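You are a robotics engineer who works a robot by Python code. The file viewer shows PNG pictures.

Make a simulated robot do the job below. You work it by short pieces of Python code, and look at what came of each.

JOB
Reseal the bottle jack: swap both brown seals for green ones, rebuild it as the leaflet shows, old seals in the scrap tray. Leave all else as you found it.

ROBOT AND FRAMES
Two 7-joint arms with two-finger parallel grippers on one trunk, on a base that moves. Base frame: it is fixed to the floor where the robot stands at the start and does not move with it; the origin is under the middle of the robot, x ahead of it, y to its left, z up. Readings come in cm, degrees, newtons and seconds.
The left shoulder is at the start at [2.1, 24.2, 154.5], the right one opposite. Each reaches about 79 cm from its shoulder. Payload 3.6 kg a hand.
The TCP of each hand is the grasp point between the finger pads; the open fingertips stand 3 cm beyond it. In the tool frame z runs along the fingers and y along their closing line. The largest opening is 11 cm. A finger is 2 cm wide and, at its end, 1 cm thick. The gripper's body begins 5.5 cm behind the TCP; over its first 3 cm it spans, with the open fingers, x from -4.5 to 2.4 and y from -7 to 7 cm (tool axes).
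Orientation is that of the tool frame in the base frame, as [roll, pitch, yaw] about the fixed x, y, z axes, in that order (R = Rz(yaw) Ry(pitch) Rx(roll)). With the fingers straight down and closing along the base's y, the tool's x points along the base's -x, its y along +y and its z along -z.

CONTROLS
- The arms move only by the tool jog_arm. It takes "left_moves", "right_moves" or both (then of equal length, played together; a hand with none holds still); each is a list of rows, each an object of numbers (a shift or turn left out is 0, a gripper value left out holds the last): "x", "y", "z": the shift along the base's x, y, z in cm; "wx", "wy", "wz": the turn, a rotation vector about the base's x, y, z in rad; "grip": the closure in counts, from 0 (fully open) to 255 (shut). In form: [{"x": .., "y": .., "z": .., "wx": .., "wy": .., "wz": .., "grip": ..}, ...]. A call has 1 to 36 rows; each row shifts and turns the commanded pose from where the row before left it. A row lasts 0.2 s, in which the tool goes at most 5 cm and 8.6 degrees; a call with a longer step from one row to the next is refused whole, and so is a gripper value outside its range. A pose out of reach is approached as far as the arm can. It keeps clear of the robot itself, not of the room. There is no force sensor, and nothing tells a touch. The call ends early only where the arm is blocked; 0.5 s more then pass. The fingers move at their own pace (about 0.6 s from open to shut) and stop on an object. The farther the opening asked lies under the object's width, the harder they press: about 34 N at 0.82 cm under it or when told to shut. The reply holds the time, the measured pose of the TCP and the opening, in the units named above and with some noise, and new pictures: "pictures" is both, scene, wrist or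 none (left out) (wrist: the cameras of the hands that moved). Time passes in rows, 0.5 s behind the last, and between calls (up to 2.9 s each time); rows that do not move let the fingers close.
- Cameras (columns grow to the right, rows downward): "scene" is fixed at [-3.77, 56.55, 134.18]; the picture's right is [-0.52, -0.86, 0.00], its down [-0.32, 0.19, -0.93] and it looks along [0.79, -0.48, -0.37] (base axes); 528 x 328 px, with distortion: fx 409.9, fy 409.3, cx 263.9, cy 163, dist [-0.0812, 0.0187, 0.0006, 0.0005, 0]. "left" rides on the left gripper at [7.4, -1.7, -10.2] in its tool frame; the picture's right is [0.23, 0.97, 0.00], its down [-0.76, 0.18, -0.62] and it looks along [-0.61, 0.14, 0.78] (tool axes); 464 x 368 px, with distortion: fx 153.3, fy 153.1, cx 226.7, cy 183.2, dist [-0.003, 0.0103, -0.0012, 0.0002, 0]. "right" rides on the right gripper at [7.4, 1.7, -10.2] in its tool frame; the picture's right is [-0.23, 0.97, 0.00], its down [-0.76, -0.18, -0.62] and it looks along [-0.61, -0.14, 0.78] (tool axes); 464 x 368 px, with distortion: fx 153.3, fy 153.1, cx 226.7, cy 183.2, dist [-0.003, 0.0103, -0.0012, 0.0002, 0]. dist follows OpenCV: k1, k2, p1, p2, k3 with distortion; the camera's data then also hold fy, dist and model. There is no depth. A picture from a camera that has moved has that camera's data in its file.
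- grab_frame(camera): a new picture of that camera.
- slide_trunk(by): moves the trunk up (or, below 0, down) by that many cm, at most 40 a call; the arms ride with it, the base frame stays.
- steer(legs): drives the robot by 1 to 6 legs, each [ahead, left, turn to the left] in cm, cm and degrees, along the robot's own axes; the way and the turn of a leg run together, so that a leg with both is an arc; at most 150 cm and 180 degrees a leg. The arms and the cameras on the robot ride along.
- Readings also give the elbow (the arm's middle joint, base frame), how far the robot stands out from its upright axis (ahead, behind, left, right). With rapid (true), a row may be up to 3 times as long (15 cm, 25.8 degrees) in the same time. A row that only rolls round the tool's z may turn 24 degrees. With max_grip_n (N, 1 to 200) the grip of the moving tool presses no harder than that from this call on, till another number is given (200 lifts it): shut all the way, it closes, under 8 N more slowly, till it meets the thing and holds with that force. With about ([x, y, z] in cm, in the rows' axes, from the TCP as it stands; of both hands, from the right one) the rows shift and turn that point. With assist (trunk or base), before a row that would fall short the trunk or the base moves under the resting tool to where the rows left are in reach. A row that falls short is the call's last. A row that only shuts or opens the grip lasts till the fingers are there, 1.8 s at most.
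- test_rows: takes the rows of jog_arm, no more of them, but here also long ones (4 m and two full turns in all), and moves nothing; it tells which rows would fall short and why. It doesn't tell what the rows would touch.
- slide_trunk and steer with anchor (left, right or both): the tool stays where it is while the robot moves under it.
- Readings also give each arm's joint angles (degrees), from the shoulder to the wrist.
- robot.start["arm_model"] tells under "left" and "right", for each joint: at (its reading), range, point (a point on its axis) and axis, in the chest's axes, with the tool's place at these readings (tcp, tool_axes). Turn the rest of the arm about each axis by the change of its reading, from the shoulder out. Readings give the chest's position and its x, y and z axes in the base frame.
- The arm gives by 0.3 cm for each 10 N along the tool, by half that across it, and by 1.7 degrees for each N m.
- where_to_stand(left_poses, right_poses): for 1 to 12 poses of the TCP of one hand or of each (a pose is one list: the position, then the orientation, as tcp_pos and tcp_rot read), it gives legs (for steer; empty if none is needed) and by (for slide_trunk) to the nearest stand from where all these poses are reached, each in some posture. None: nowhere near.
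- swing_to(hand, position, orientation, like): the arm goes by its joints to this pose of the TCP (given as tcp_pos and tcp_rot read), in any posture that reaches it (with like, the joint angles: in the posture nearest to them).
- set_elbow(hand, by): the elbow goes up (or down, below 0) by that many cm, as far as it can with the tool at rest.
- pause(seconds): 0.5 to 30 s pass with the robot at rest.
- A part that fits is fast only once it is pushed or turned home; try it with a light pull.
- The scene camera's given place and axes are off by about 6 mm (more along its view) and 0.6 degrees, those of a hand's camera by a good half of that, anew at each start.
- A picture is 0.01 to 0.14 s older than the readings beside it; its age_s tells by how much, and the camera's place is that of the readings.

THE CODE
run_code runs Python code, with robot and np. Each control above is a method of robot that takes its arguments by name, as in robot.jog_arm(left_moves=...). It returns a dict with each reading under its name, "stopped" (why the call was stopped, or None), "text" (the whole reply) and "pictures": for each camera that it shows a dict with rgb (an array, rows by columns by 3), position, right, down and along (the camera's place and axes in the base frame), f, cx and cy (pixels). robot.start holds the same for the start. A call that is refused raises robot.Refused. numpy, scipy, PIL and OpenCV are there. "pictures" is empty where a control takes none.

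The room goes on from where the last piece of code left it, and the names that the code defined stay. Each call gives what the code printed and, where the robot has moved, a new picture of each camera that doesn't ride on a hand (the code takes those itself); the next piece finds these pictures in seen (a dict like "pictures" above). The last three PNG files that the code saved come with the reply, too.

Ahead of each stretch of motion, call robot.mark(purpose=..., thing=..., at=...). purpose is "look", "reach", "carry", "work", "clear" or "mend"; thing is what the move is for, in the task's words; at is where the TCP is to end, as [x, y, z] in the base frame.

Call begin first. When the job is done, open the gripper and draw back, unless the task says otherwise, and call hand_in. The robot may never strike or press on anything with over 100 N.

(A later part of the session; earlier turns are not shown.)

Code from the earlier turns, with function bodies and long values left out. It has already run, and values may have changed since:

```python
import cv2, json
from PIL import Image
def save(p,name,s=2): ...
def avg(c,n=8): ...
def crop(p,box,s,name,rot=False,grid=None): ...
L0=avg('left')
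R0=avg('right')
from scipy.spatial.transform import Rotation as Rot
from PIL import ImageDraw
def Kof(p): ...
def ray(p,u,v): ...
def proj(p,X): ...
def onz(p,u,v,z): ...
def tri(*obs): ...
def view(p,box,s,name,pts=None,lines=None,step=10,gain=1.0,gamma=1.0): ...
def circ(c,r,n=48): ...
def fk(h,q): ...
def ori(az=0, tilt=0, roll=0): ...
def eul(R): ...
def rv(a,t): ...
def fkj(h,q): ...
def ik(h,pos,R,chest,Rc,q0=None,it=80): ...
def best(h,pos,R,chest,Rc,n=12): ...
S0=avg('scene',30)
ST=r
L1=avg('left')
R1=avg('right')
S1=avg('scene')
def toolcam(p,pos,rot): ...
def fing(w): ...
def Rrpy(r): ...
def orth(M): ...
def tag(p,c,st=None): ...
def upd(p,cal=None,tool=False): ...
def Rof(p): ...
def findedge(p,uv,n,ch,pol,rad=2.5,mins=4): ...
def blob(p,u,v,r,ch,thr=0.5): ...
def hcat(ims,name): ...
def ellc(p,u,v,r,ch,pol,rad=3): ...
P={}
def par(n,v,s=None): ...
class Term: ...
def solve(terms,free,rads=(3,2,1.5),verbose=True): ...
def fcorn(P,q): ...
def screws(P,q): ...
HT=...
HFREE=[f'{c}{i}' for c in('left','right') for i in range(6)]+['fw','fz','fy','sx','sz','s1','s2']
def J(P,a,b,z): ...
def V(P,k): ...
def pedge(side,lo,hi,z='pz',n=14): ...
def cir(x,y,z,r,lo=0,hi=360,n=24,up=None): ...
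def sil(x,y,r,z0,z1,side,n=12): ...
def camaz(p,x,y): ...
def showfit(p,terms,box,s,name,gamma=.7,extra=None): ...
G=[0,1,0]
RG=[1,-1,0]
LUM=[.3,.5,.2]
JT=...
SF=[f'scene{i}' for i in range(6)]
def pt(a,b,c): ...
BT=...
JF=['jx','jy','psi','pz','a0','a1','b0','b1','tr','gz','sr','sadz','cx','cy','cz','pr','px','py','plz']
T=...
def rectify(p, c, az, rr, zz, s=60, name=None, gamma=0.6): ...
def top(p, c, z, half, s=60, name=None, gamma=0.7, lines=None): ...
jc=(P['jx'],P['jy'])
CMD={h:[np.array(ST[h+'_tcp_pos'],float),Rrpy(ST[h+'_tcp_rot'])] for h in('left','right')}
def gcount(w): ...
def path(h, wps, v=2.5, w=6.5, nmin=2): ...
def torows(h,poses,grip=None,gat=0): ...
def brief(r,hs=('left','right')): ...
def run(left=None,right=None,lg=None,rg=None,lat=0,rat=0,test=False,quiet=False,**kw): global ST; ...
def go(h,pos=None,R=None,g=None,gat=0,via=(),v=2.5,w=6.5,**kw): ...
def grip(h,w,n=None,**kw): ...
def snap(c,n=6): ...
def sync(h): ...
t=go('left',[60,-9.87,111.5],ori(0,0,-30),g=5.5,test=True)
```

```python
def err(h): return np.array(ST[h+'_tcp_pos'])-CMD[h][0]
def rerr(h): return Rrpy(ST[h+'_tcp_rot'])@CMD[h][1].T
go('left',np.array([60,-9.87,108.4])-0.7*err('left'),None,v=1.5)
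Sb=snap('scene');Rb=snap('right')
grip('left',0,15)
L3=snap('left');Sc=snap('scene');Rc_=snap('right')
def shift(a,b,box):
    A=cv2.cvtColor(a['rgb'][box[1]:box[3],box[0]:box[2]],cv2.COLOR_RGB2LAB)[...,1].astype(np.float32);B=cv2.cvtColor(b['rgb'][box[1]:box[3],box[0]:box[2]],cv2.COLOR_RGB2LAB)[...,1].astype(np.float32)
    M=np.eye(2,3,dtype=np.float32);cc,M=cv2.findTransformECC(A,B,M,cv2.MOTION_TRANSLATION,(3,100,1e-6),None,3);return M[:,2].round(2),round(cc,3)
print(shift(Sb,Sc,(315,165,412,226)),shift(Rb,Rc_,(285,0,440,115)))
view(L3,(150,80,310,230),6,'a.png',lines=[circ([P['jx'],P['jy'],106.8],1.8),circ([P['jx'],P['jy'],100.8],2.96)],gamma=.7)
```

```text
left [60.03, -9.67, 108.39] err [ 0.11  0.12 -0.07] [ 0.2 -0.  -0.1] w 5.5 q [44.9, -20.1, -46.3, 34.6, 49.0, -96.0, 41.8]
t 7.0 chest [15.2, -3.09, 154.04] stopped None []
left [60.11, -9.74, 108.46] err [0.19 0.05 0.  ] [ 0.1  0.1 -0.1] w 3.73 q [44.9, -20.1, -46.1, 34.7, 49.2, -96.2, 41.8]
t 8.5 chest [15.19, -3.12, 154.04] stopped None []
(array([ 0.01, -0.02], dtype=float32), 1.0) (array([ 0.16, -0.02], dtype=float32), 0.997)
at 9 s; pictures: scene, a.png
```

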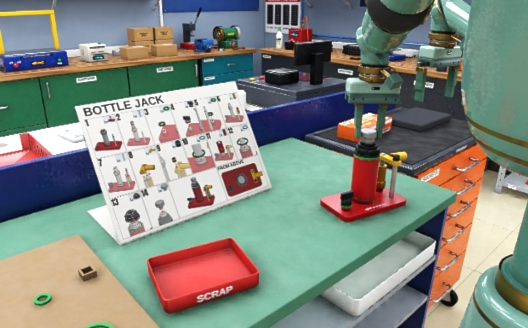

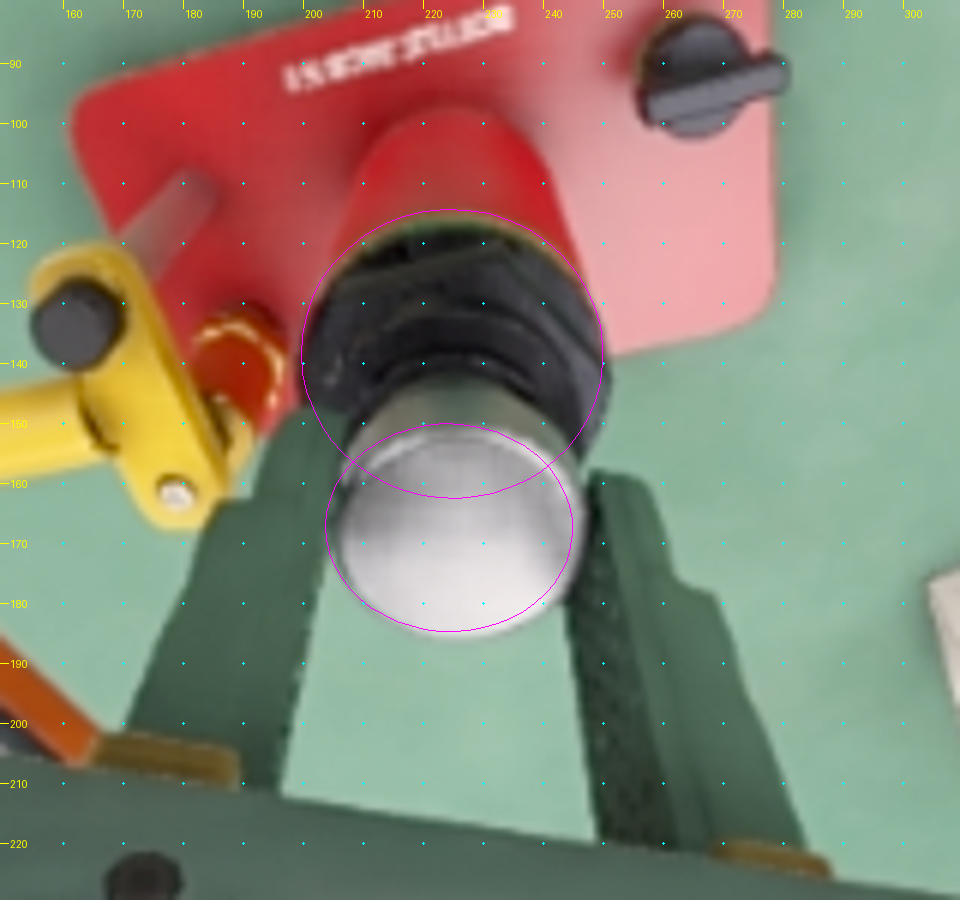

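```python
robot.mark(purpose='work',thing='saddle',at=[60,-9.87,109.2])
go('left',CMD['left'][0]+[-0.06,-0.08,0.8],None,v=.5)
Sd=snap('scene');Rd=snap('right')
print(shift(Sb,Sd,(315,165,412,226)),shift(Rb,Rd,(285,0,440,115)))
hcat([rectify(Sc,jc,camaz(S1,*jc),(-4,4),(99,111),60),rectify(Sd,jc,camaz(S1,*jc),(-4,4),(99,111),60)],'a.png')
hcat([view(Rc_,(380,20,464,120),7,None,gamma=.7),view(Rd,(380,20,464,120),7,None,gamma=.7)],'b.png')
```

```text
left [60.03, -9.87, 109.15] err [ 0.17  0.   -0.11] [ 0.1  0.  -0.1] w 3.73 q [45.4, -19.0, -48.9, 37.0, 52.8, -98.1, 44.1]
t 9.4 chest [15.26, -3.04, 153.95] stopped None []
(array([ 0.03, -0.02], dtype=float32), 1.0) (array([-0.06, -0.1 ], dtype=float32), 0.996)
at 9 s; pictures: scene, a.png, b.png
```

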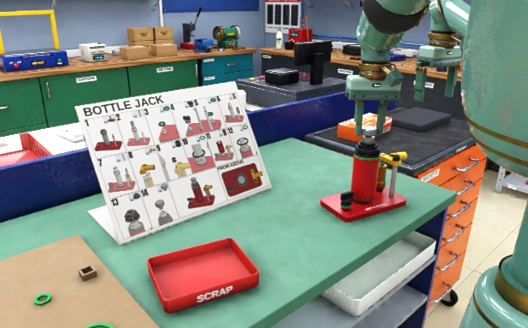

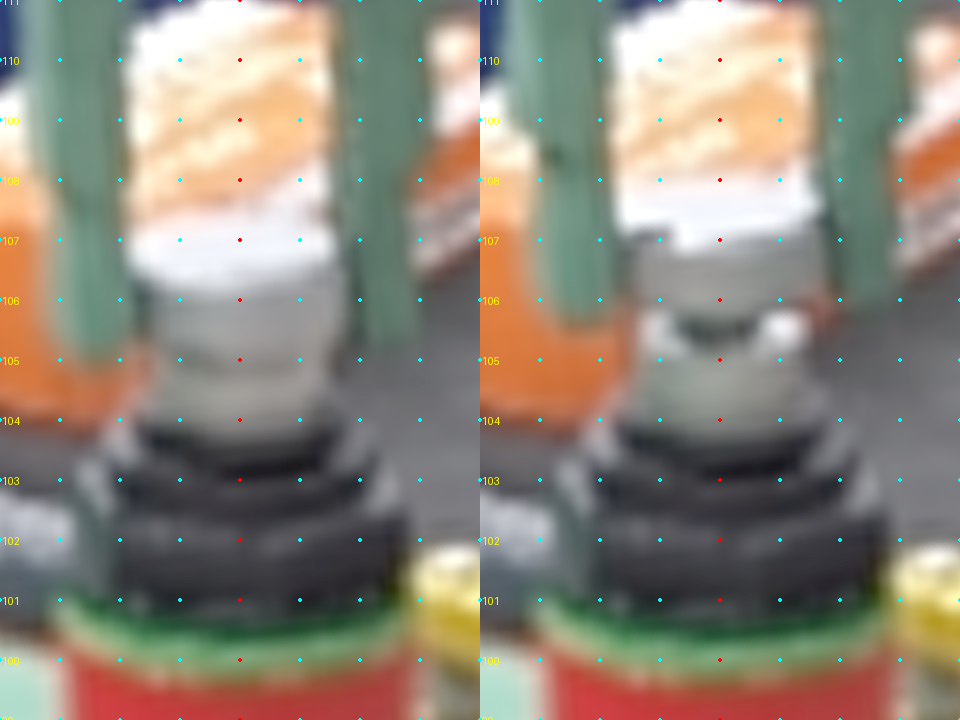

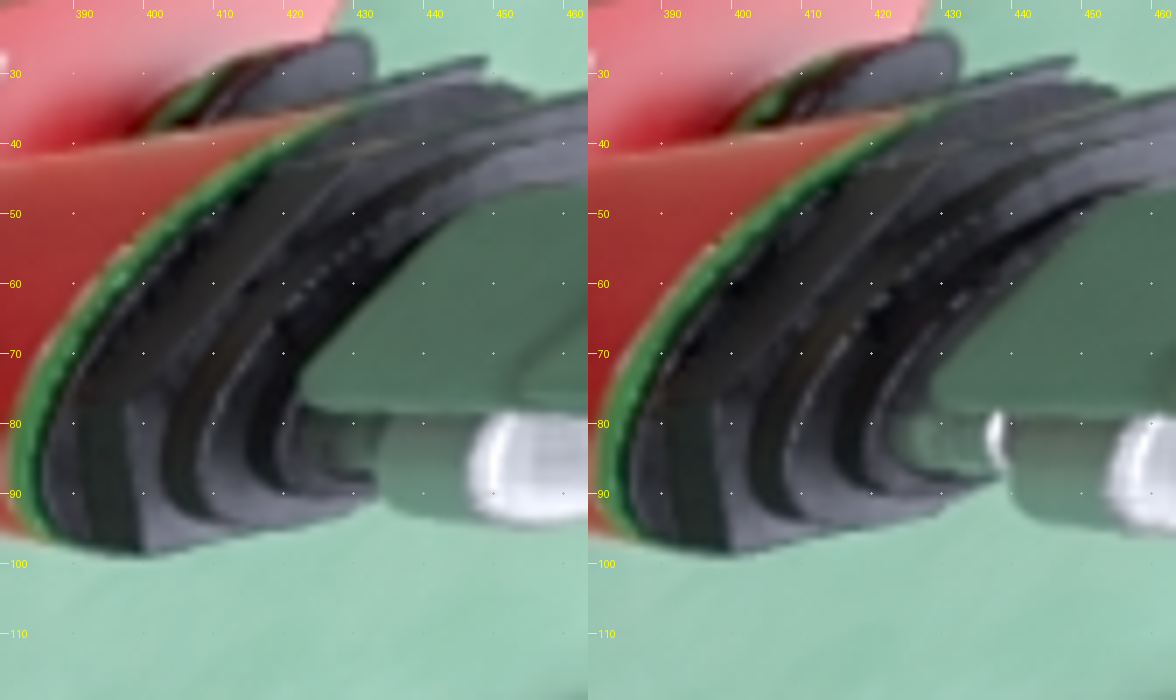

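```python
robot.mark(purpose='carry',thing='saddle',at=[63,53,94])
go('left',CMD['left'][0]+[0,0,3.3],None,v=1.5)
Se=snap('scene');Re=snap('right');L4=snap('left')
h1=(P['h1x'],P['h1y'])
hcat([rectify(Se,jc,camaz(S1,*jc),(-4,4),(101,113),70),rectify(Se,h1,camaz(S1,*h1),(-4,4),(86,94),70),top(Se,h1,89.93,3,80)],'a.png')
view(L4,(150,80,310,230),6,'b.png',gamma=.7)
```

```text
left [60.0, -9.81, 112.33] err [ 0.14  0.06 -0.23] [ 0.3 -0.1 -0.2] w 3.73 q [44.0, -17.4, -46.1, 47.1, 55.6, -109.5, 50.3]
t 10.6 chest [15.26, -3.05, 153.95] stopped None []
at 11 s; pictures: scene, a.png, b.png
```

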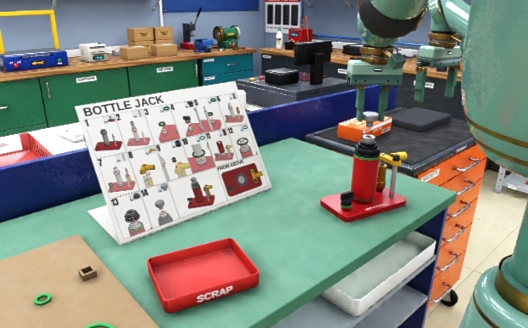

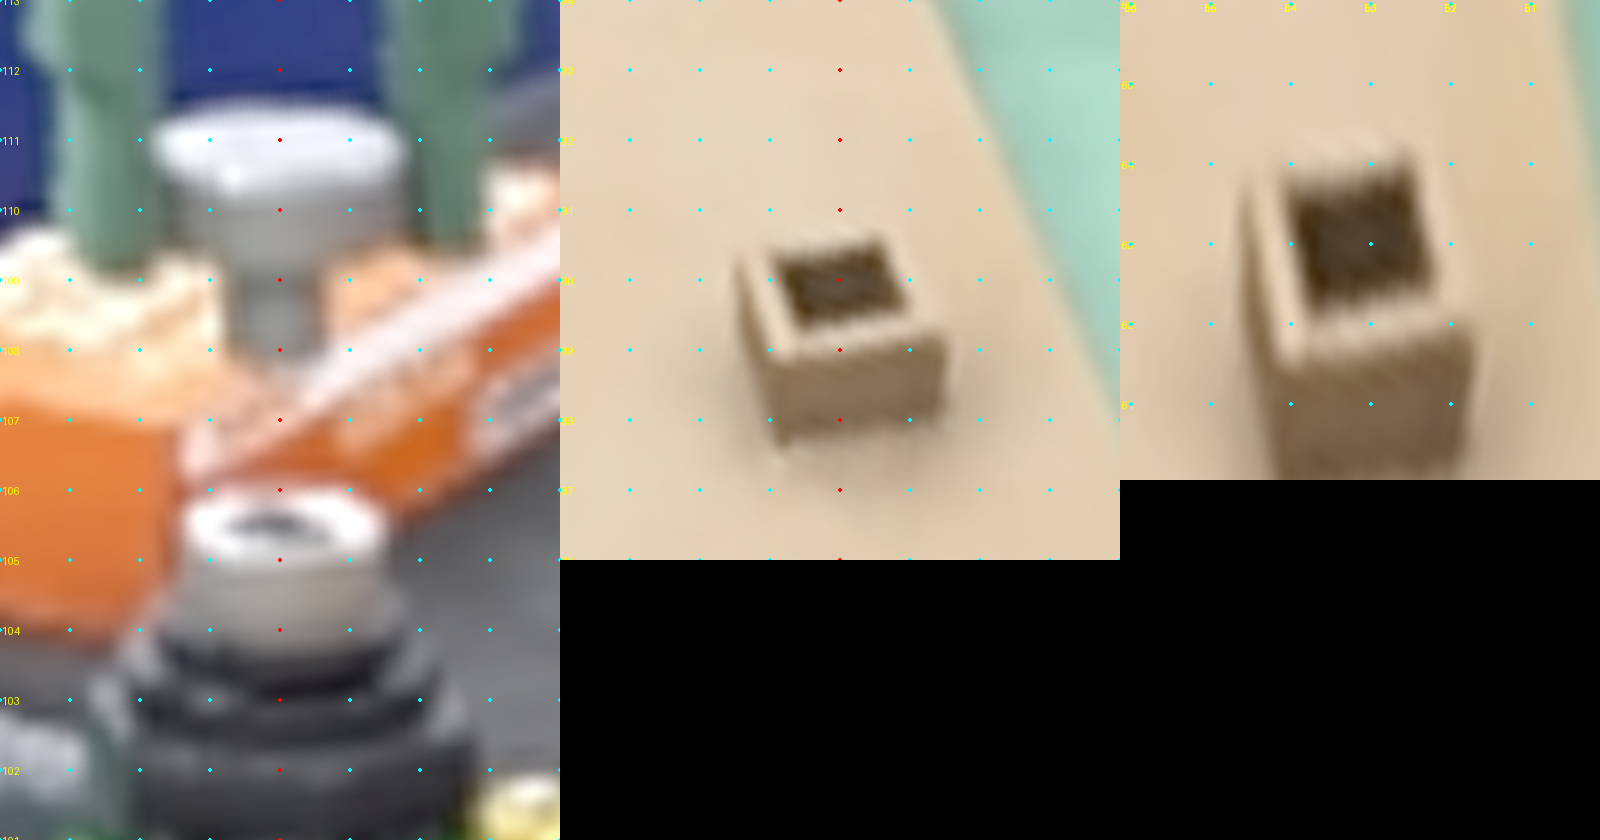

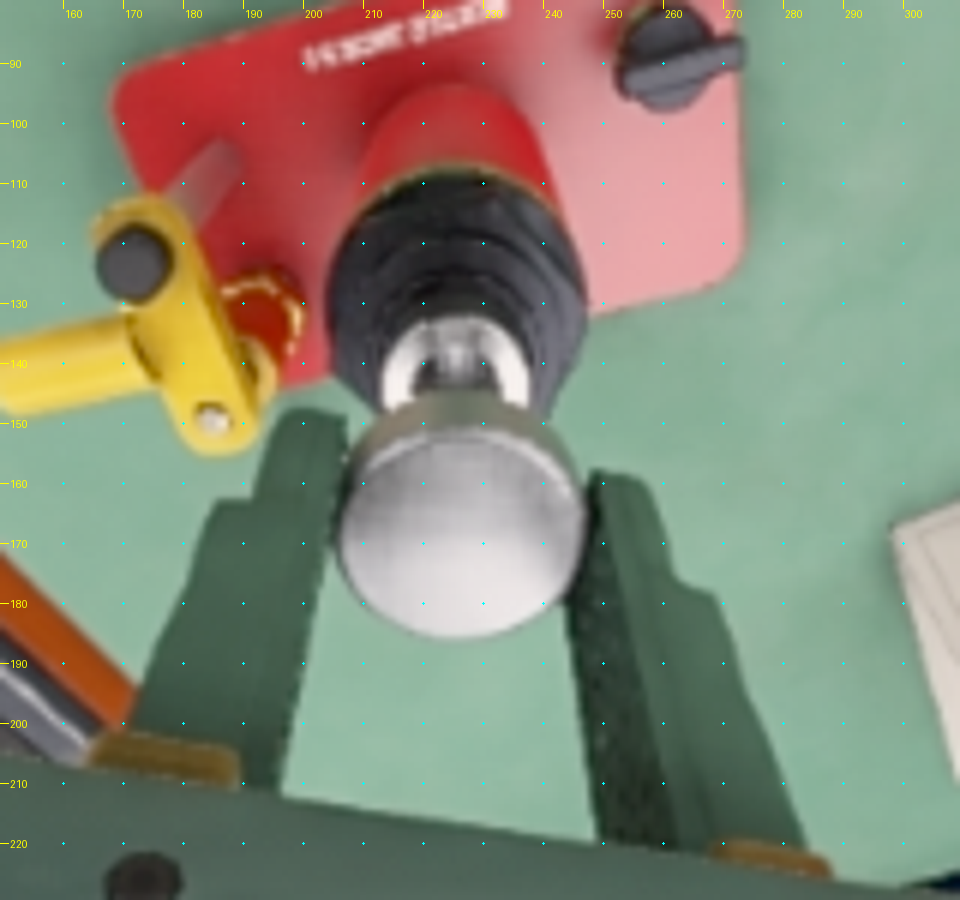

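```python
print('cart',tri((R0,217.5,185.5),(R1,213,141)),'bench corner',tri((R0,207.5,136),(R1,198,60.5)))
def chest(dz=0): return np.array(ST['chest position'])+[0,0,dz],np.array(ST['chest axes']).T
def chk(h,pos,R,dz=0,q0=None):
    ch,Rc=chest(dz);q,e=ik(h,pos,R,ch,Rc,ST[h+'_joint angles'] if q0 is None else q0);return q,e,(ch+Rc@fkj(h,q)[2][3]).round(0)
for dz in(-16,-20,-23):
    print(dz,'h1',chk('left',[63,53.1,93.3],ori(0,0,10),dz))
    for z in(104.8,110.5,117):
        for ro in(-3,57,87): print('   nut',z,ro,chk('right',[60,-9.87,z],ori(0,0,ro),dz))
print(chk('left',[57,42,118],ori(0,0,10)))
```

```text
cart (array([ 68.97, -39.04,  86.01]), [0.07, 0.07]) bench corner (array([ 52.27, -37.27,  85.96]), [0.08, 0.08])
-16 h1 (array([ 59.4,  31.7, -11.5,   5. ,  49.7, -77.7,  -2.4]), 1.2, array([ 42.,  37., 127.]))
   nut 104.8 -3 (array([ 28.6, -20. ,  -9.4,  84.6,  98.2, 156.8, 127.2]), 0.0, array([ 34., -16., 114.]))
   nut 104.8 57 (array([ 29.8, -14.9, -15.2,  84.6, 104. , 159.9,  70.6]), 0.0, array([ 34., -18., 113.]))
   nut 104.8 87 (array([ 32. ,  -8.6, -22.6,  84.6, 115. , 159.9,  48.6]), 0.0, array([ 36., -21., 113.]))
   nut 110.5 -3 (array([ 32.7, -20. , -10. ,  85. ,  95.7, 161. , 124.3]), 3.42, array([ 35., -16., 115.]))
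   nut 110.5 57 (array([ 32.7, -20. , -10. ,  85. ,  95.7, 161. ,  64.3]), 3.42, array([ 35., -16., 115.]))
   nut 110.5 87 (array([ 32.7, -20. , -10. ,  85. ,  95.7, 161. ,  34.3]), 3.42, array([ 35., -16., 115.]))
   nut 117 -3 (array([ 40. , -20. , -10.1,  81.3,  98.2, 161. , 126.3]), 7.64, array([ 38., -16., 117.]))
   nut 117 57 (array([ 40. , -20. , -10.1,  81.3,  98.1, 161. ,  66.3]), 7.64, array([ 38., -16., 117.]))
   nut 117 87 (array([ 40. , -20. , -10.1,  81.3,  98.1, 161. ,  36.3]), 7.64, array([ 38., -16., 117.]))
-20 h1 (array([ 51.1,  35.6, -12.1,  24.6,  60.7, -95.2,  11. ]), 0.01, array([ 39.,  39., 120.]))
   nut 104.8 -3 (array([ 31.4, -20. ,  -9.9,  85.3,  95.2, 161. , 124. ]), 2.26, array([ 35., -16., 111.]))
   nut 104.8 57 (array([ 31.4, -20. ,  -9.9,  85.3,  95.2, 161. ,  64. ]), 2.26, array([ 35., -16., 111.]))
   nut 104.8 87 (array([ 31.4, -20. ,  -9.9,  85.2,  95.2, 161. ,  34. ]), 2.26, array([ 35., -16., 111.]))
   nut 110.5 -3 (array([ 36.7, -20. , -10.2,  83.4,  97. , 161. , 125.4]), 6.07, array([ 37., -16., 112.]))
   nut 110.5 57 (array([ 36.7, -20. , -10.1,  83.4,  97. , 161. ,  65.4]), 6.07, array([ 37., -16., 112.]))
   nut 110.5 87 (array([ 36.7, -20. , -10.1,  83.4,  97. , 161. ,  35.4]), 6.07, array([ 37., -16., 112.]))
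   nut 117 -3 (array([ 48.4, -20. ,  -9.7,  73.4, 101.5, 161. , 128.9]), 9.96, array([ 41., -16., 117.]))
   nut 117 57 (array([ 48.4, -20. ,  -9.7,  73.4, 101.5, 161. ,  68.9]), 9.96, array([ 41., -16., 117.]))
   nut 117 87 (array([ 48.4, -20. ,  -9.7,  73.4, 101.5, 161. ,  38.9]), 9.96, array([ 41., -16., 117.]))
-23 h1 (array([  47.3,   37.2,   -7.9,   36.1,   64.2, -106.1,   18.6]), 0.0, array([ 38.,  40., 116.]))
   nut 104.8 -3 (array([ 33.9, -20. , -10.1,  84.7,  96. , 161. , 124.6]), 4.3, array([ 36., -16., 108.]))
   nut 104.8 57 (array([ 33.9, -20. , -10.1,  84.7,  96. , 161. ,  64.6]), 4.3, array([ 36., -16., 108.]))
   nut 104.8 87 (array([ 33.9, -20. , -10.1,  84.7,  96. , 161. ,  34.6]), 4.3, array([ 36., -16., 108.]))
   nut 110.5 -3 (array([ 40.8, -20. , -10.1,  80.7,  98.4, 161. , 126.6]), 7.95, array([ 38., -16., 111.]))
   nut 110.5 57 (array([ 40.8, -20. , -10.1,  80.7,  98.4, 161. ,  66.5]), 7.95, array([ 38., -16., 111.]))
   nut 110.5 87 (array([ 40.8, -20. , -10. ,  80.7,  98.4, 161. ,  36.5]), 7.95, array([ 38., -16., 111.]))
   nut 117 -3 (array([ 63.6,   8.6, -47.7,  87.6, 161. , 161. , 168.3]), 5.45, array([ 46., -30., 119.]))
   nut 117 57 (array([ 63.6,   8.6, -47.7,  87.6, 161. , 161. , 108.3]), 5.45, array([ 46., -30., 119.]))
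   nut 117 87 (array([ 63.6,   8.6, -47.7,  87.6, 161. , 161. ,  78.3]), 5.45, array([ 46., -30., 119.]))
(array([  20.5,   32.7,    2.9,   85.7,   83.7, -138.5,   57.9]), 0.01, array([ 29.,  38., 130.]))
at 11 s; pictures: none, as the robot has not moved
```

```python
def sols(h,pos,R,dz,n=14):
    ch,Rc=chest(dz);rng=np.random.default_rng(1);out=[];be=99
    for i in range(n):
        q0=np.array([30,0,0,70,0,0,0.])+rng.normal(0,1,7)*[25,25,45,20,80,0,60];q0[5]=110*(-1)**i
        q,e=ik(h,pos,R,ch,Rc,q0,60);be=min(be,e)
        if e<.1: out.append((q.round(0).astype(int).tolist(),(ch+Rc@fkj(h,q)[2][3]).round(0).astype(int).tolist()))
    return out,be
for h,z in(('left',104.8),('left',111),('left',119),('right',104.8),('right',111),('right',119)):
    o,be=sols(h,[60,-9.87,z],ori(0,0,-3 if h=='left' else 57),-20);print(h,z,be)
    for s in o[:5]:print('    ',s)
```

```text
left 104.8 0.0
     ([46, -20, -36, 65, 73, -146, 100], [39, 9, 116])
     ([46, -20, -36, 65, 73, -146, 100], [39, 9, 116])
     ([71, -4, -81, 65, -148, 111, -152], [47, 16, 124])
     ([65, -6, -71, 65, 99, -120, 103], [45, 15, 122])
     ([46, -20, -36, 65, 135, 146, 162], [39, 9, 116])
left 111 0.0
     ([56, -16, -43, 68, 101, -161, 121], [43, 11, 119])
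     ([56, -16, -43, 68, 101, -161, 121], [43, 11, 119])
     ([76, -4, -77, 68, -149, 120, -155], [47, 16, 127])
     ([72, -5, -71, 68, 110, -127, 110], [47, 16, 125])
     ([56, -16, -43, 68, 139, 161, 159], [43, 11, 119])
left 119 0.0
     ([72, -11, -53, 68, 126, -161, 133], [46, 13, 126])
     ([75, -9, -58, 68, 124, -151, 126], [47, 14, 128])
     ([87, -4, -76, 68, -143, 127, -157], [48, 16, 133])
     ([87, -4, -76, 68, 126, -127, 113], [48, 16, 133])
     ([72, -11, -53, 68, 126, -161, 133], [46, 13, 126])
right 104.8 0.0
     ([66, 19, -75, 88, -152, 117, 148], [45, -35, 122])
     ([44, 5, -40, 88, 105, -161, 60], [40, -28, 113])
right 111 0.0
     ([72, 19, -72, 91, -152, 127, 145], [46, -35, 125])
     ([57, 11, -50, 91, 124, -161, 73], [44, -31, 118])
right 119 0.0
     ([81, 19, -70, 91, -151, 137, 140], [47, -35, 130])
     ([72, 14, -57, 91, 142, -161, 80], [47, -33, 126])
at 11 s; pictures: none, as the robot has not moved
```

```python
ps=path('left',[([57,10,116],ori(0,0,-15)),([60,48,118],ori(0,0,10))],v=4)
t=run(left=ps,test=True)
if 'every row' in t:
    run(left=ps)
    L5=snap('left')
    r=robot.slide_trunk(by=-20);ST=r;print(r['text']);sync('left');sync('right')
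    L6=snap('left');R2=snap('right')
    view(L6,(0,0,464,260),3,'a.png',step=20);view(R2,(200,0,464,300),4,'b.png',step=20)
```

```text
17 rows: every row is in reach
left [60.25, 48.09, 117.97] err [ 0.25  0.09 -0.03] [0.1 0.2 0.2] w 3.73 q [30.8, 37.4, -1.7, 66.8, 77.2, -125.5, 41.6]
t 14.6 chest [15.36, -2.88, 153.97] stopped None []
t: 17.6
left_tcp_pos: [60.05, 48.19, 98.12]
left_tcp_rot: [179.9, -0.2, -169.8]
left_grip_width: 3.73
left_joint angles: [30.9, 47.7, -14.4, 71.7, 88.2, -117.6, 45.5]
left_elbow: [31.7, 43.5, 116.34]
right_tcp_pos: [61.14, -33.42, 94.87]
right_tcp_rot: [-180.0, 0.0, 179.9]
right_grip_width: 11.03
right_joint angles: [27.2, -4.9, 17.0, 88.0, 112.4, 142.2, 106.5]
right_elbow: [34.32, -25.57, 106.54]
trunk travel left (down, up): [-45.3, 31.0]
robot x, y, heading: [14.84, -2.93, -0.1]
stands out: [51.4, 30.8, 57.1, 37.4]
chest position: [16.89, -2.89, 133.96]
chest axes: [[0.9989, -0.0015, -0.0459], [0.0015, 1.0, -0.0003], [0.0459, 0.0002, 0.9989]]
at 18 s; pictures: scene, a.png, b.png
```

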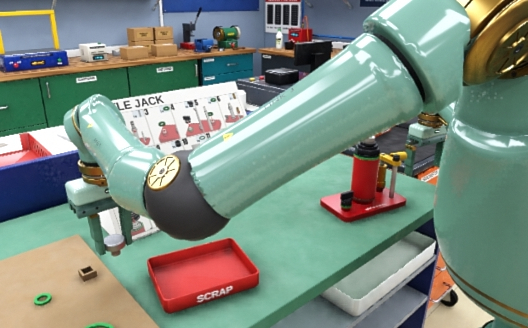

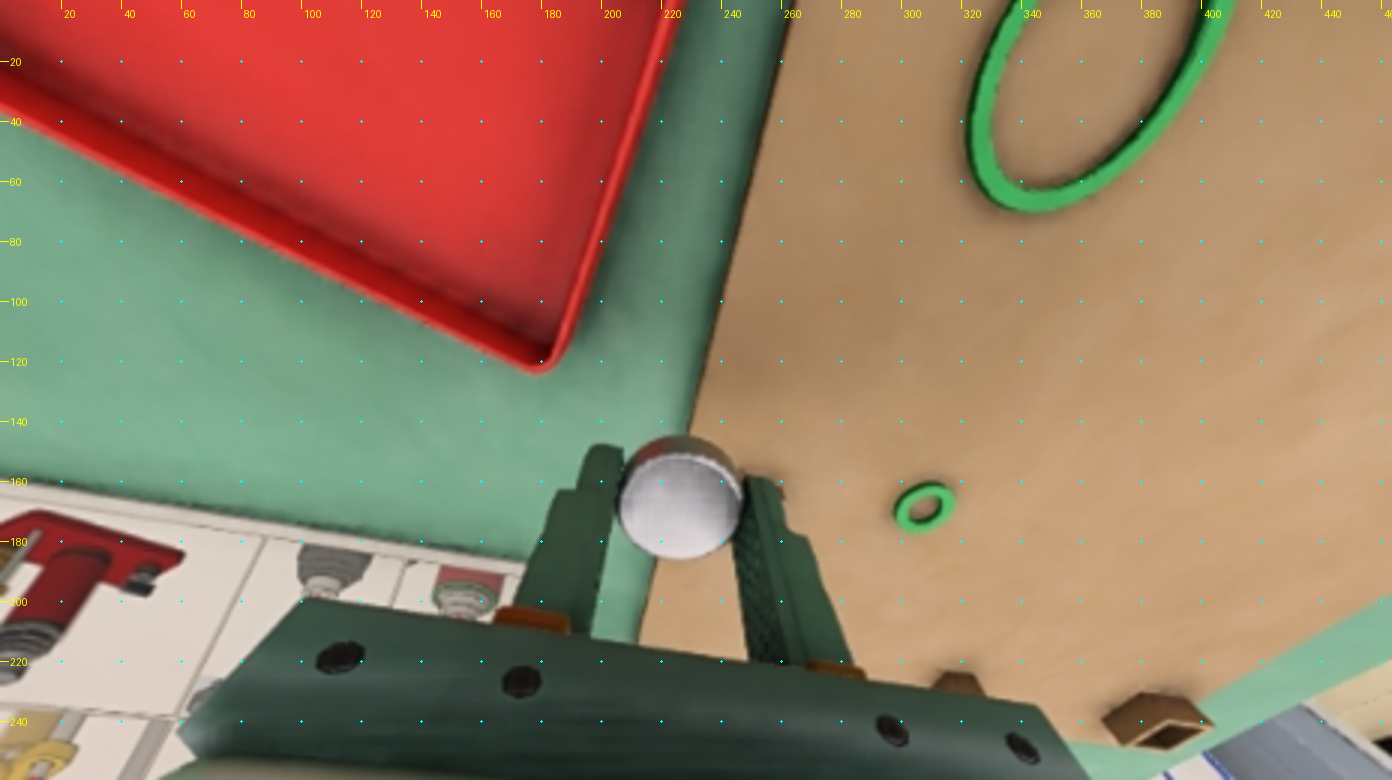

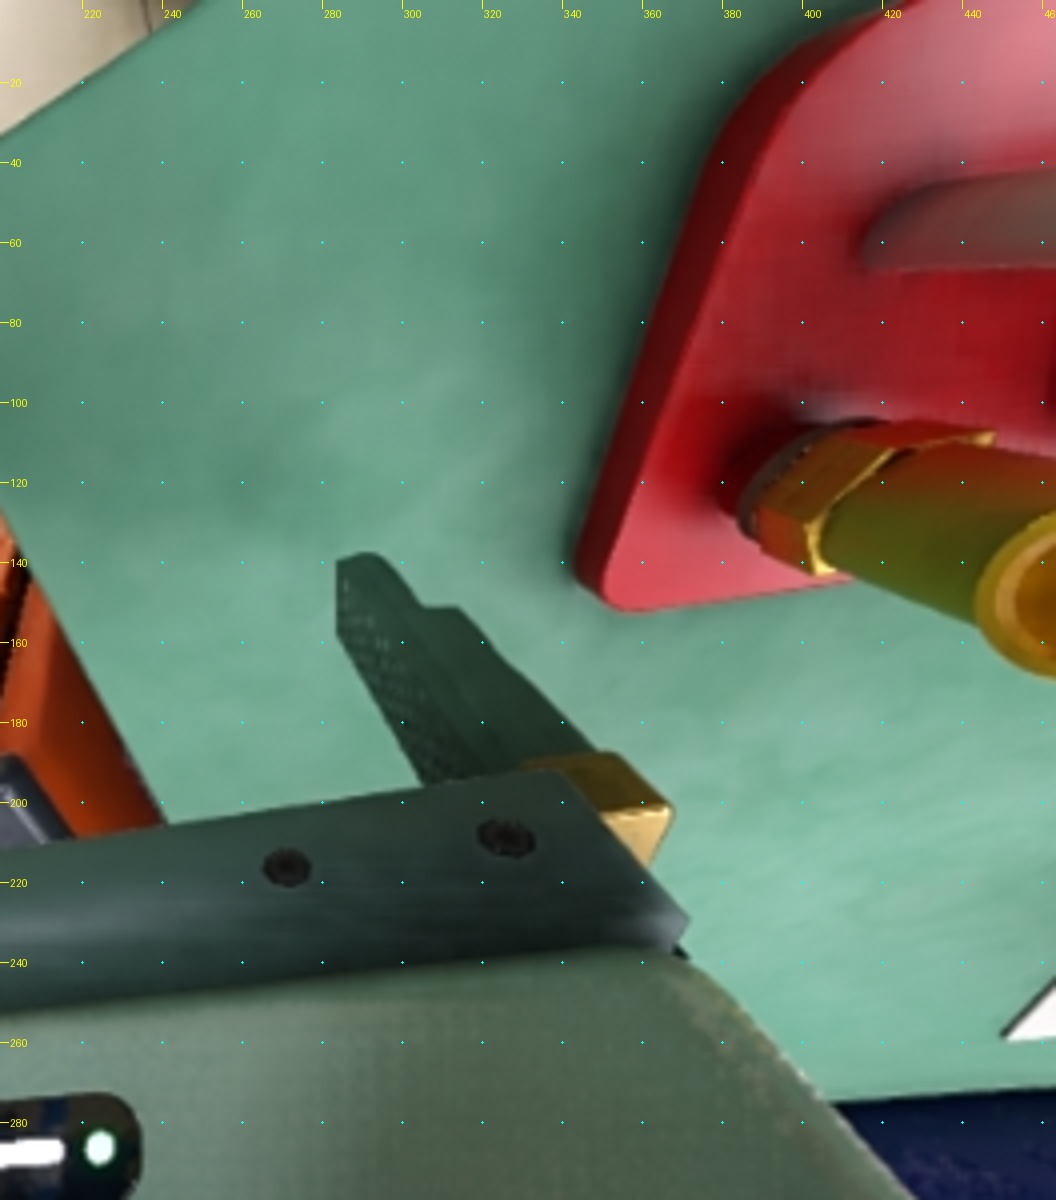

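```python
go('left',[63.05,53.1,97.6],ori(0,0,10),v=2)
L7=snap('left');S2=snap('scene')
hcat([top(L7,h1,89.93,3,90),top(L5,h1,89.93,3,90),top(S2,h1,89.93,3,90)],'a.png')
view(L7,(170,90,330,200),8,'b.png',gamma=.8)
```

```text
left [63.05, 53.09, 97.62] err [ 0.   -0.01  0.02] [-0.2 -0.3 -0.4] w 3.73 q [44.0, 44.1, -16.2, 48.3, 79.0, -109.7, 26.9]
t 18.8 chest [16.91, -2.89, 133.96] stopped None []
at 19 s; pictures: scene, a.png, b.png
```

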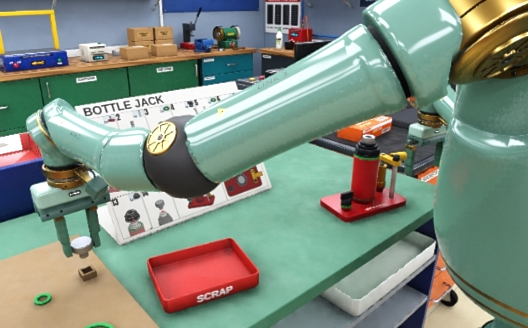

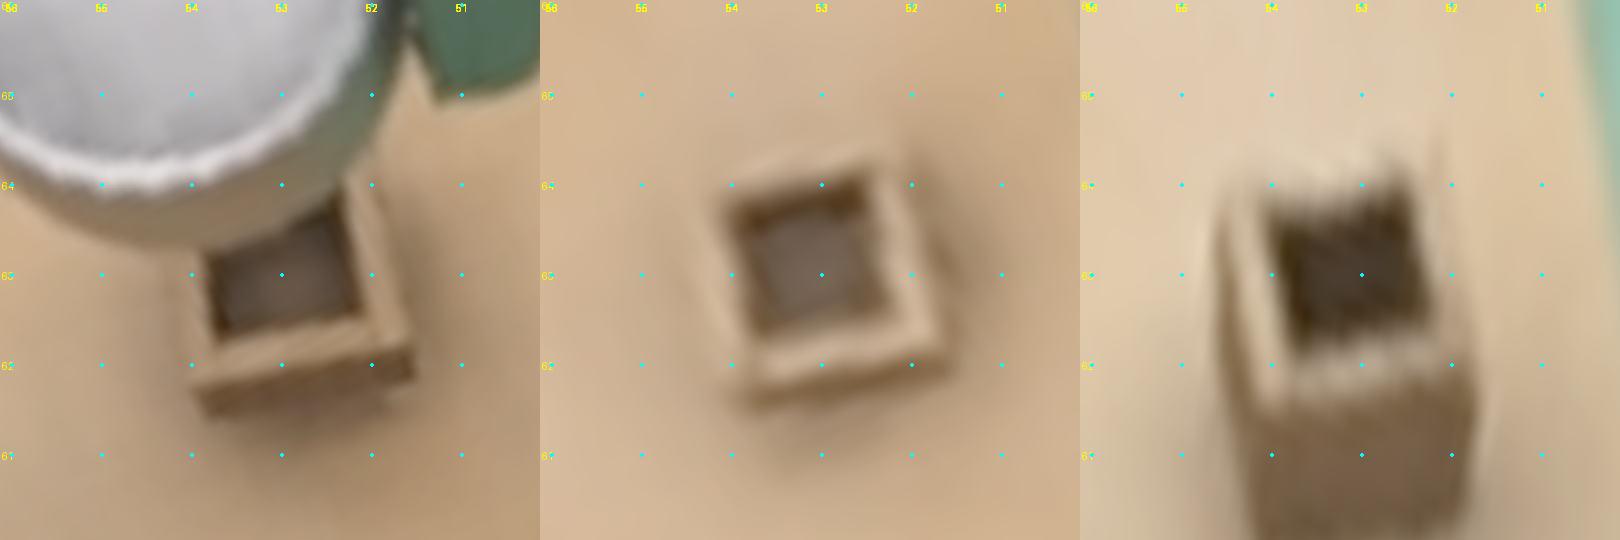

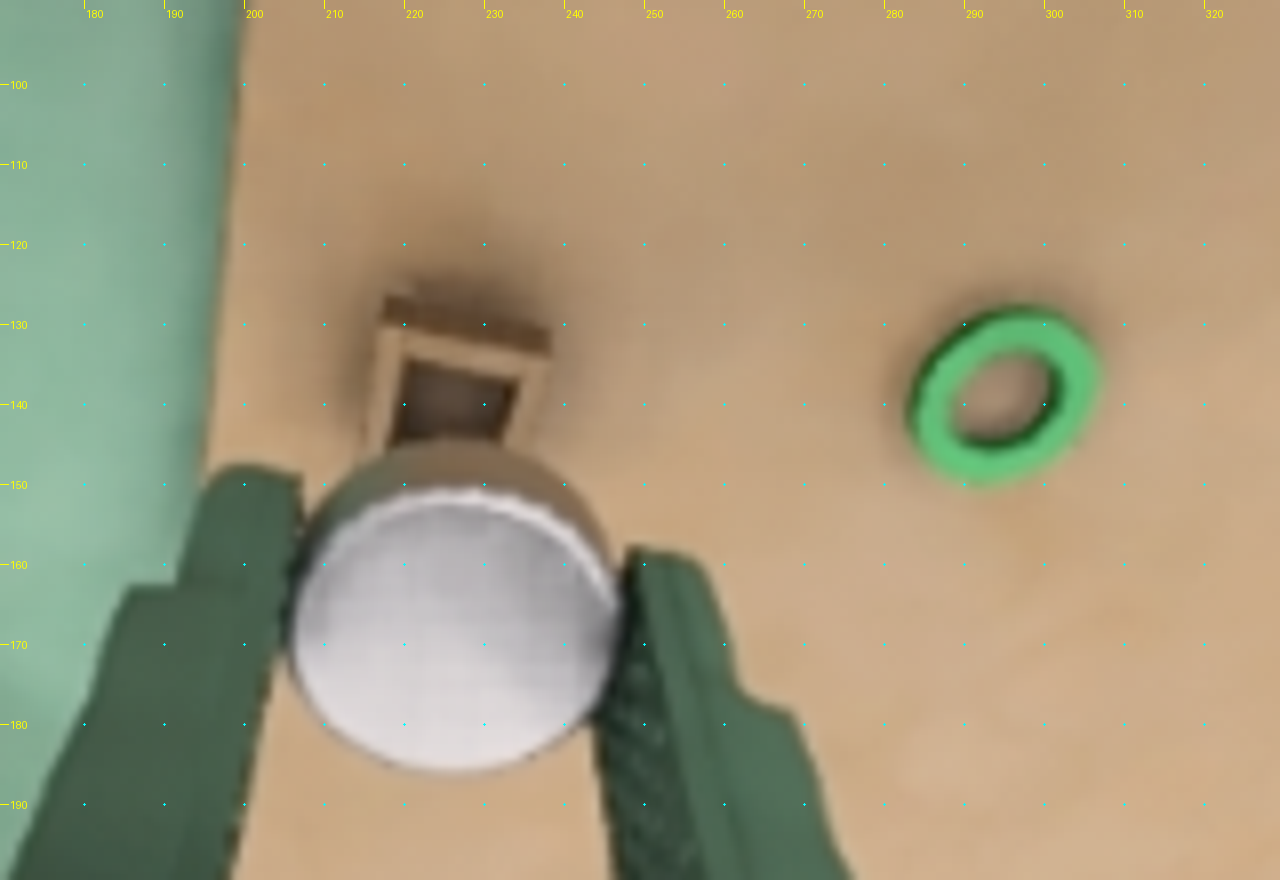

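```python
for k,v in dict(tx=0,ty=0,tz=1.6,trr=1.87).items():par(k,v)
T=[Term(L7,cir('tx','ty','tz','trr',130,230),ch=LUM,pol=0,tool=True,name='far'),Term(L7,cir('tx','ty','tz','trr',-60,60),ch=LUM,pol=-1,tool=True,name='near',rad=1.5),Term(L7,cir('tx','ty',lambda P:P['tz']+1.2,'trr',-50,-10),ch=LUM,pol=1,tool=True,name='low')]
solve(T,['tx','ty','tz'],(2,1.5),2)
for k,v in dict(so=1.35,si=.75).items():par(k,v)
GR=[-1,1,0]
T=[]
for p in(L5,L6,L7,S2):
    a=camaz(p,P['ssx'],P['ssy'])
    T+=[Term(p,cir('ssx','ssy','ssz','so',a+100,a+260),ch=GR,pol=-1,name='o'),Term(p,cir('ssx','ssy','ssz','si',a-70,a+70,10),ch=GR,pol=1,name='i'),Term(p,cir('ssx','ssy','bz','so',a-60,a+60,10),ch=GR,pol=-1,name='b')]
par('bz',88.55)
solve(T,['ssx','ssy','ssz','so','si','bz'],(2,1.5),2)
tl=upd(L7,tool=True)
view(tl,(190,130,270,200),10,'a.png',lines=[circ([P['tx'],P['ty'],P['tz']],1.87),circ([P['tx'],P['ty'],P['tz']+1.2],1.87)])
view(S2,(60,225,115,290),14,'b.png',lines=[circ([63.2,53.05,89.93],.82),circ([63.05,53.09,97.62-4.55],.68),circ([63.05,53.09,97.62-1.6],1.87)])
```

```text
tx=-0.16(0.02), ty=0.06(0.01), tz=1.92(0.04)
far:24/0.01/0.17; near:24/0.04/0.15; low:8/-0.18/0.30
ssx=59.92(0.01), ssy=61.04(0.01), ssz=89.05(0.03), so=1.33(0.02), si=0.79(0.02), bz=88.76(0.04)
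o:24/-0.02/0.10; i:10/0.41/0.14; b:10/-0.32/0.12; o:24/-0.23/0.58; i:10/0.27/0.63; b:10/0.54/0.51; o:24/0.05/0.26; i:10/-0.37/0.32; b:10/-0.01/0.20; o:24/0.14/0.18; i:10/-0.04/0.18; b:10/-0.15/0.17
at 19 s; pictures: a.png, b.png
```

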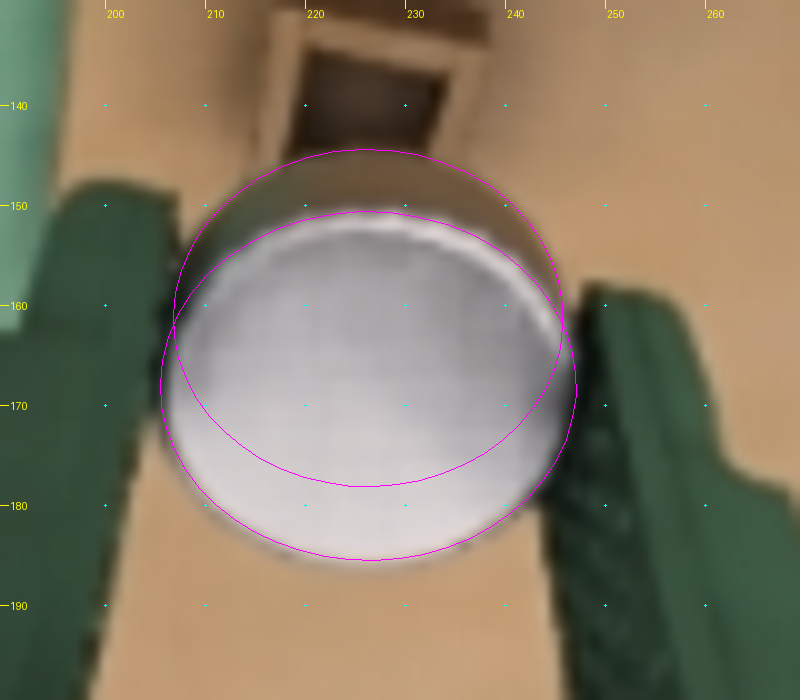

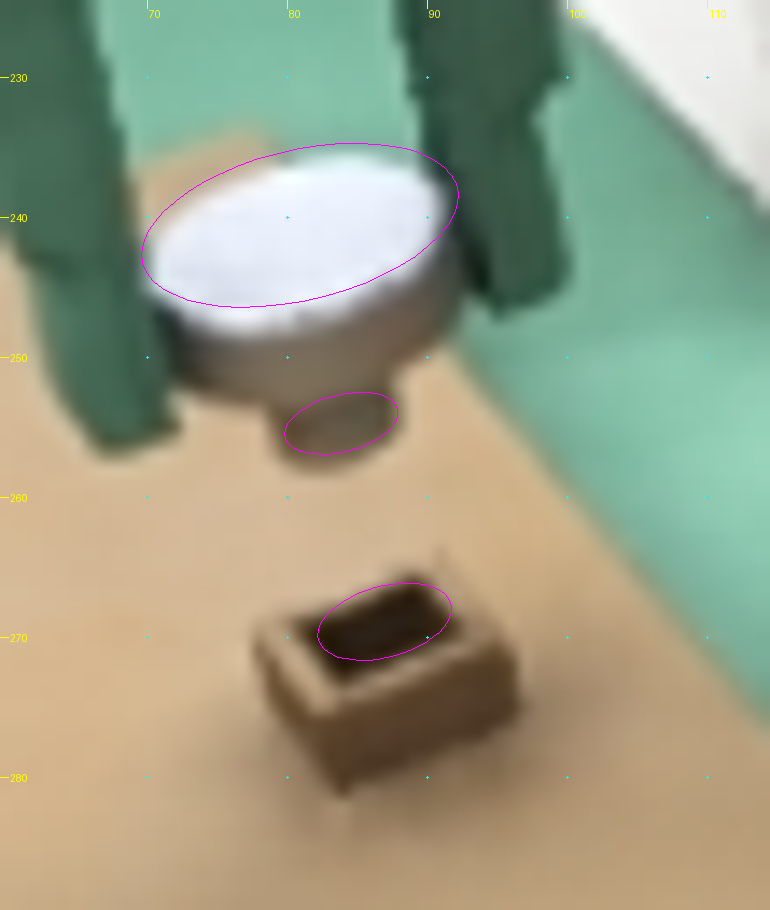

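```python
go('left',[63.14,53.02,93.5],None,via=[([63.14,53.02,95.5],None)],v=1.0)
L8=snap('left');S3=snap('scene')
tl=upd(L8,tool=True)
view(tl,(190,130,270,200),10,'a.png',lines=[circ([P['tx'],P['ty'],P['tz']],1.87),circ([P['tx'],P['ty'],P['tz']+1.2],1.87)])
view(S3,(60,235,115,295),14,'b.png')
```

```text
left [63.33, 52.86, 94.14] err [ 0.19 -0.16  0.64] [-0.3 -0.7 -0.4] w 3.77 q [45.5, 41.2, -17.8, 40.0, 73.8, -100.9, 19.8]
t 20.4 chest [16.7, -3.15, 133.83] stopped None []
at 20 s; pictures: scene, a.png, b.png
```

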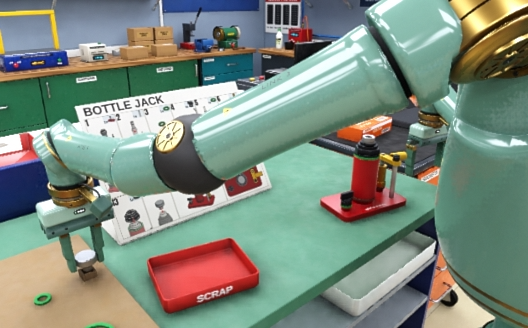

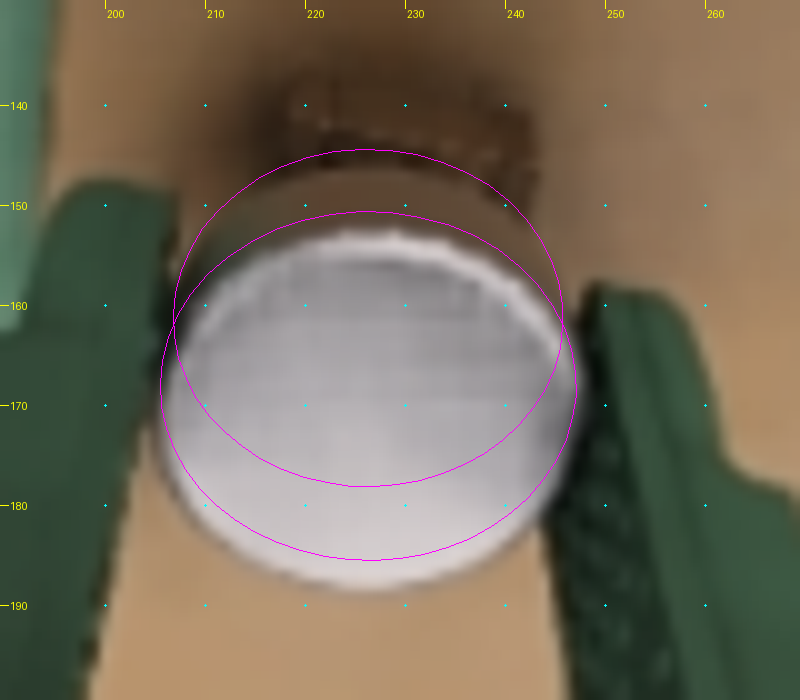

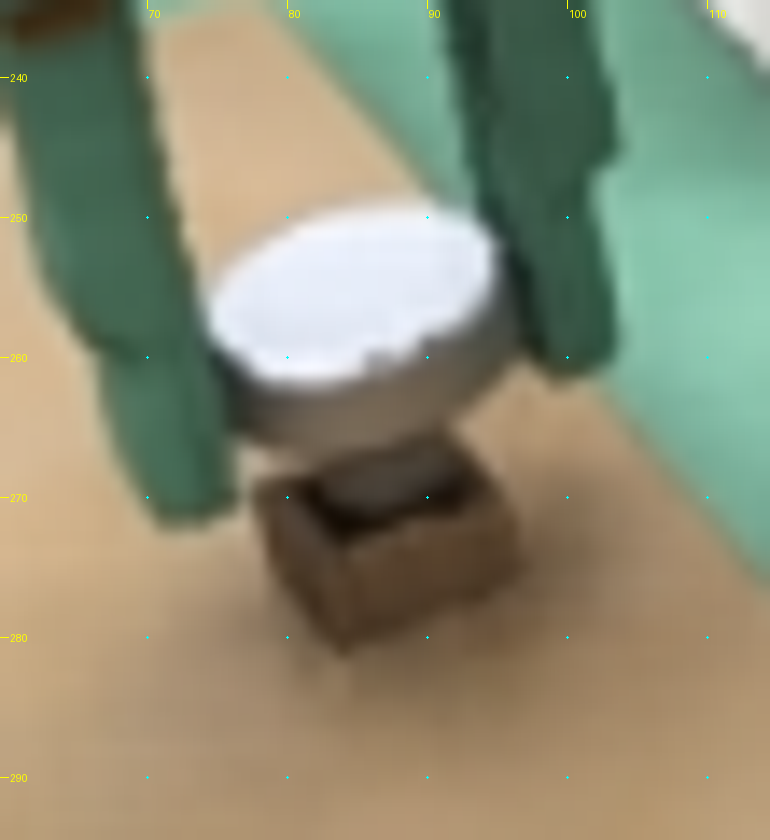

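```python
robot.mark(purpose='mend',thing='saddle',at=[63.05,53.1,93.3])
go('left',[63.0,53.12,94.6],None,via=[([63.14,53.02,94.5],None)],v=1.0)
L8=snap('left');S3=snap('scene')
T=[Term(L8,cir('tx','ty','tz','trr',130,230),ch=LUM,pol=0,tool=True,name='far'),Term(L8,cir('tx','ty','tz','trr',-60,60),ch=LUM,pol=-1,tool=True,name='near',rad=1.5)]
P['tz']=1.55;solve(T,['tx','ty','tz'],(2,1.5),2)
view(L8,(190,125,270,200),10,'a.png',gamma=.6,lines=[circ([63.2,53.05,89.93],.82)])
view(S3,(60,235,115,295),14,'b.png',gamma=.6)
```

```text
left [63.06, 52.95, 94.49] err [ 0.06 -0.17 -0.11] [-0.2 -0.3 -0.3] w 3.73 q [44.3, 41.9, -17.3, 42.5, 74.9, -102.7, 21.6]
t 21.6 chest [16.9, -2.9, 133.98] stopped None []
tx=-0.15(0.02), ty=0.09(0.01), tz=1.51(0.04)
far:24/0.02/0.19; near:24/-0.00/0.14
at 22 s; pictures: scene, a.png, b.png
```

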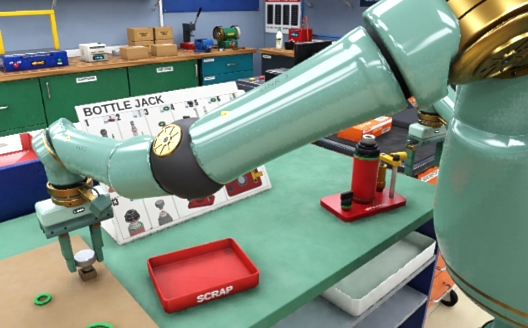

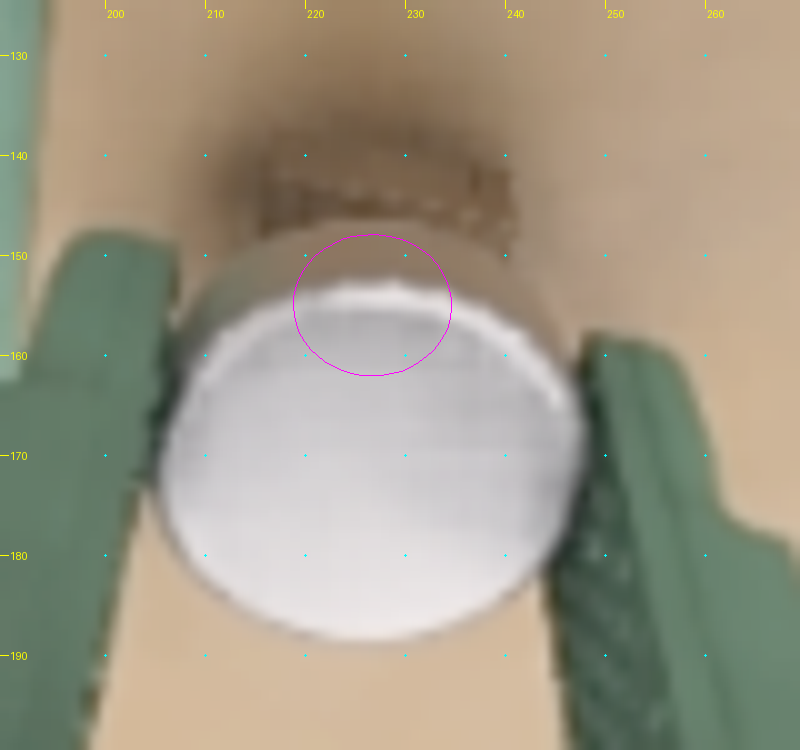

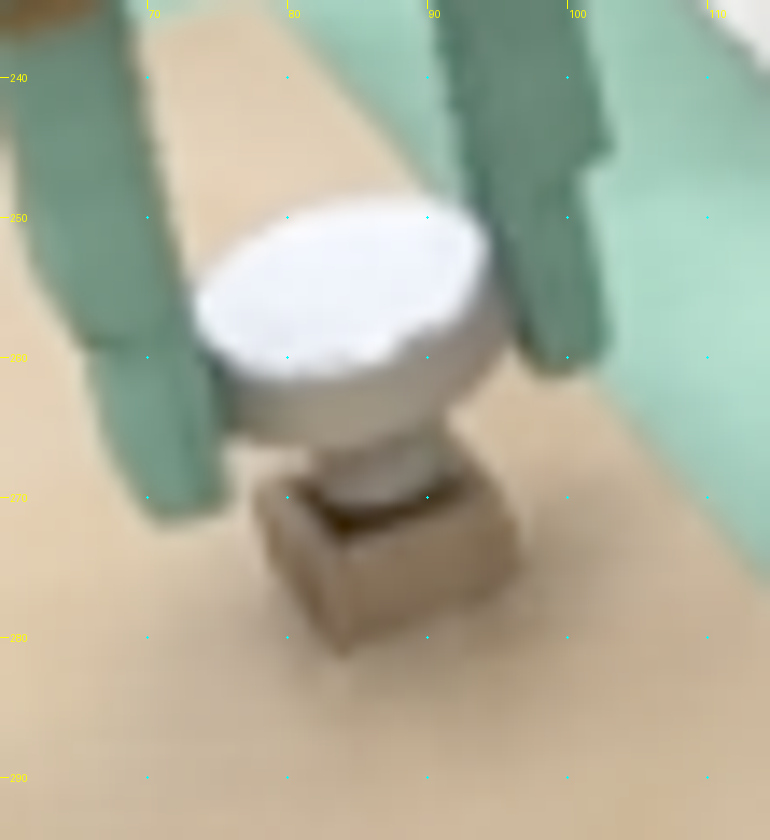

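```python
robot.mark(purpose='carry',thing='saddle',at=[63.05,53.0,93.2])
go('left',[62.96,53.12,93.25],None,v=.5)
S3=snap('scene');L8=snap('left')
view(S3,(60,235,115,295),14,'b.png',gamma=.6)
```

```text
left [63.27, 53.08, 93.64] err [ 0.31 -0.04  0.39] [ 0.1 -0.6 -0.3] w 3.71 q [45.5, 41.0, -17.9, 39.3, 73.1, -99.8, 19.1]
t 22.8 chest [16.81, -3.01, 134.06] stopped None []
at 23 s; pictures: scene, b.png
```

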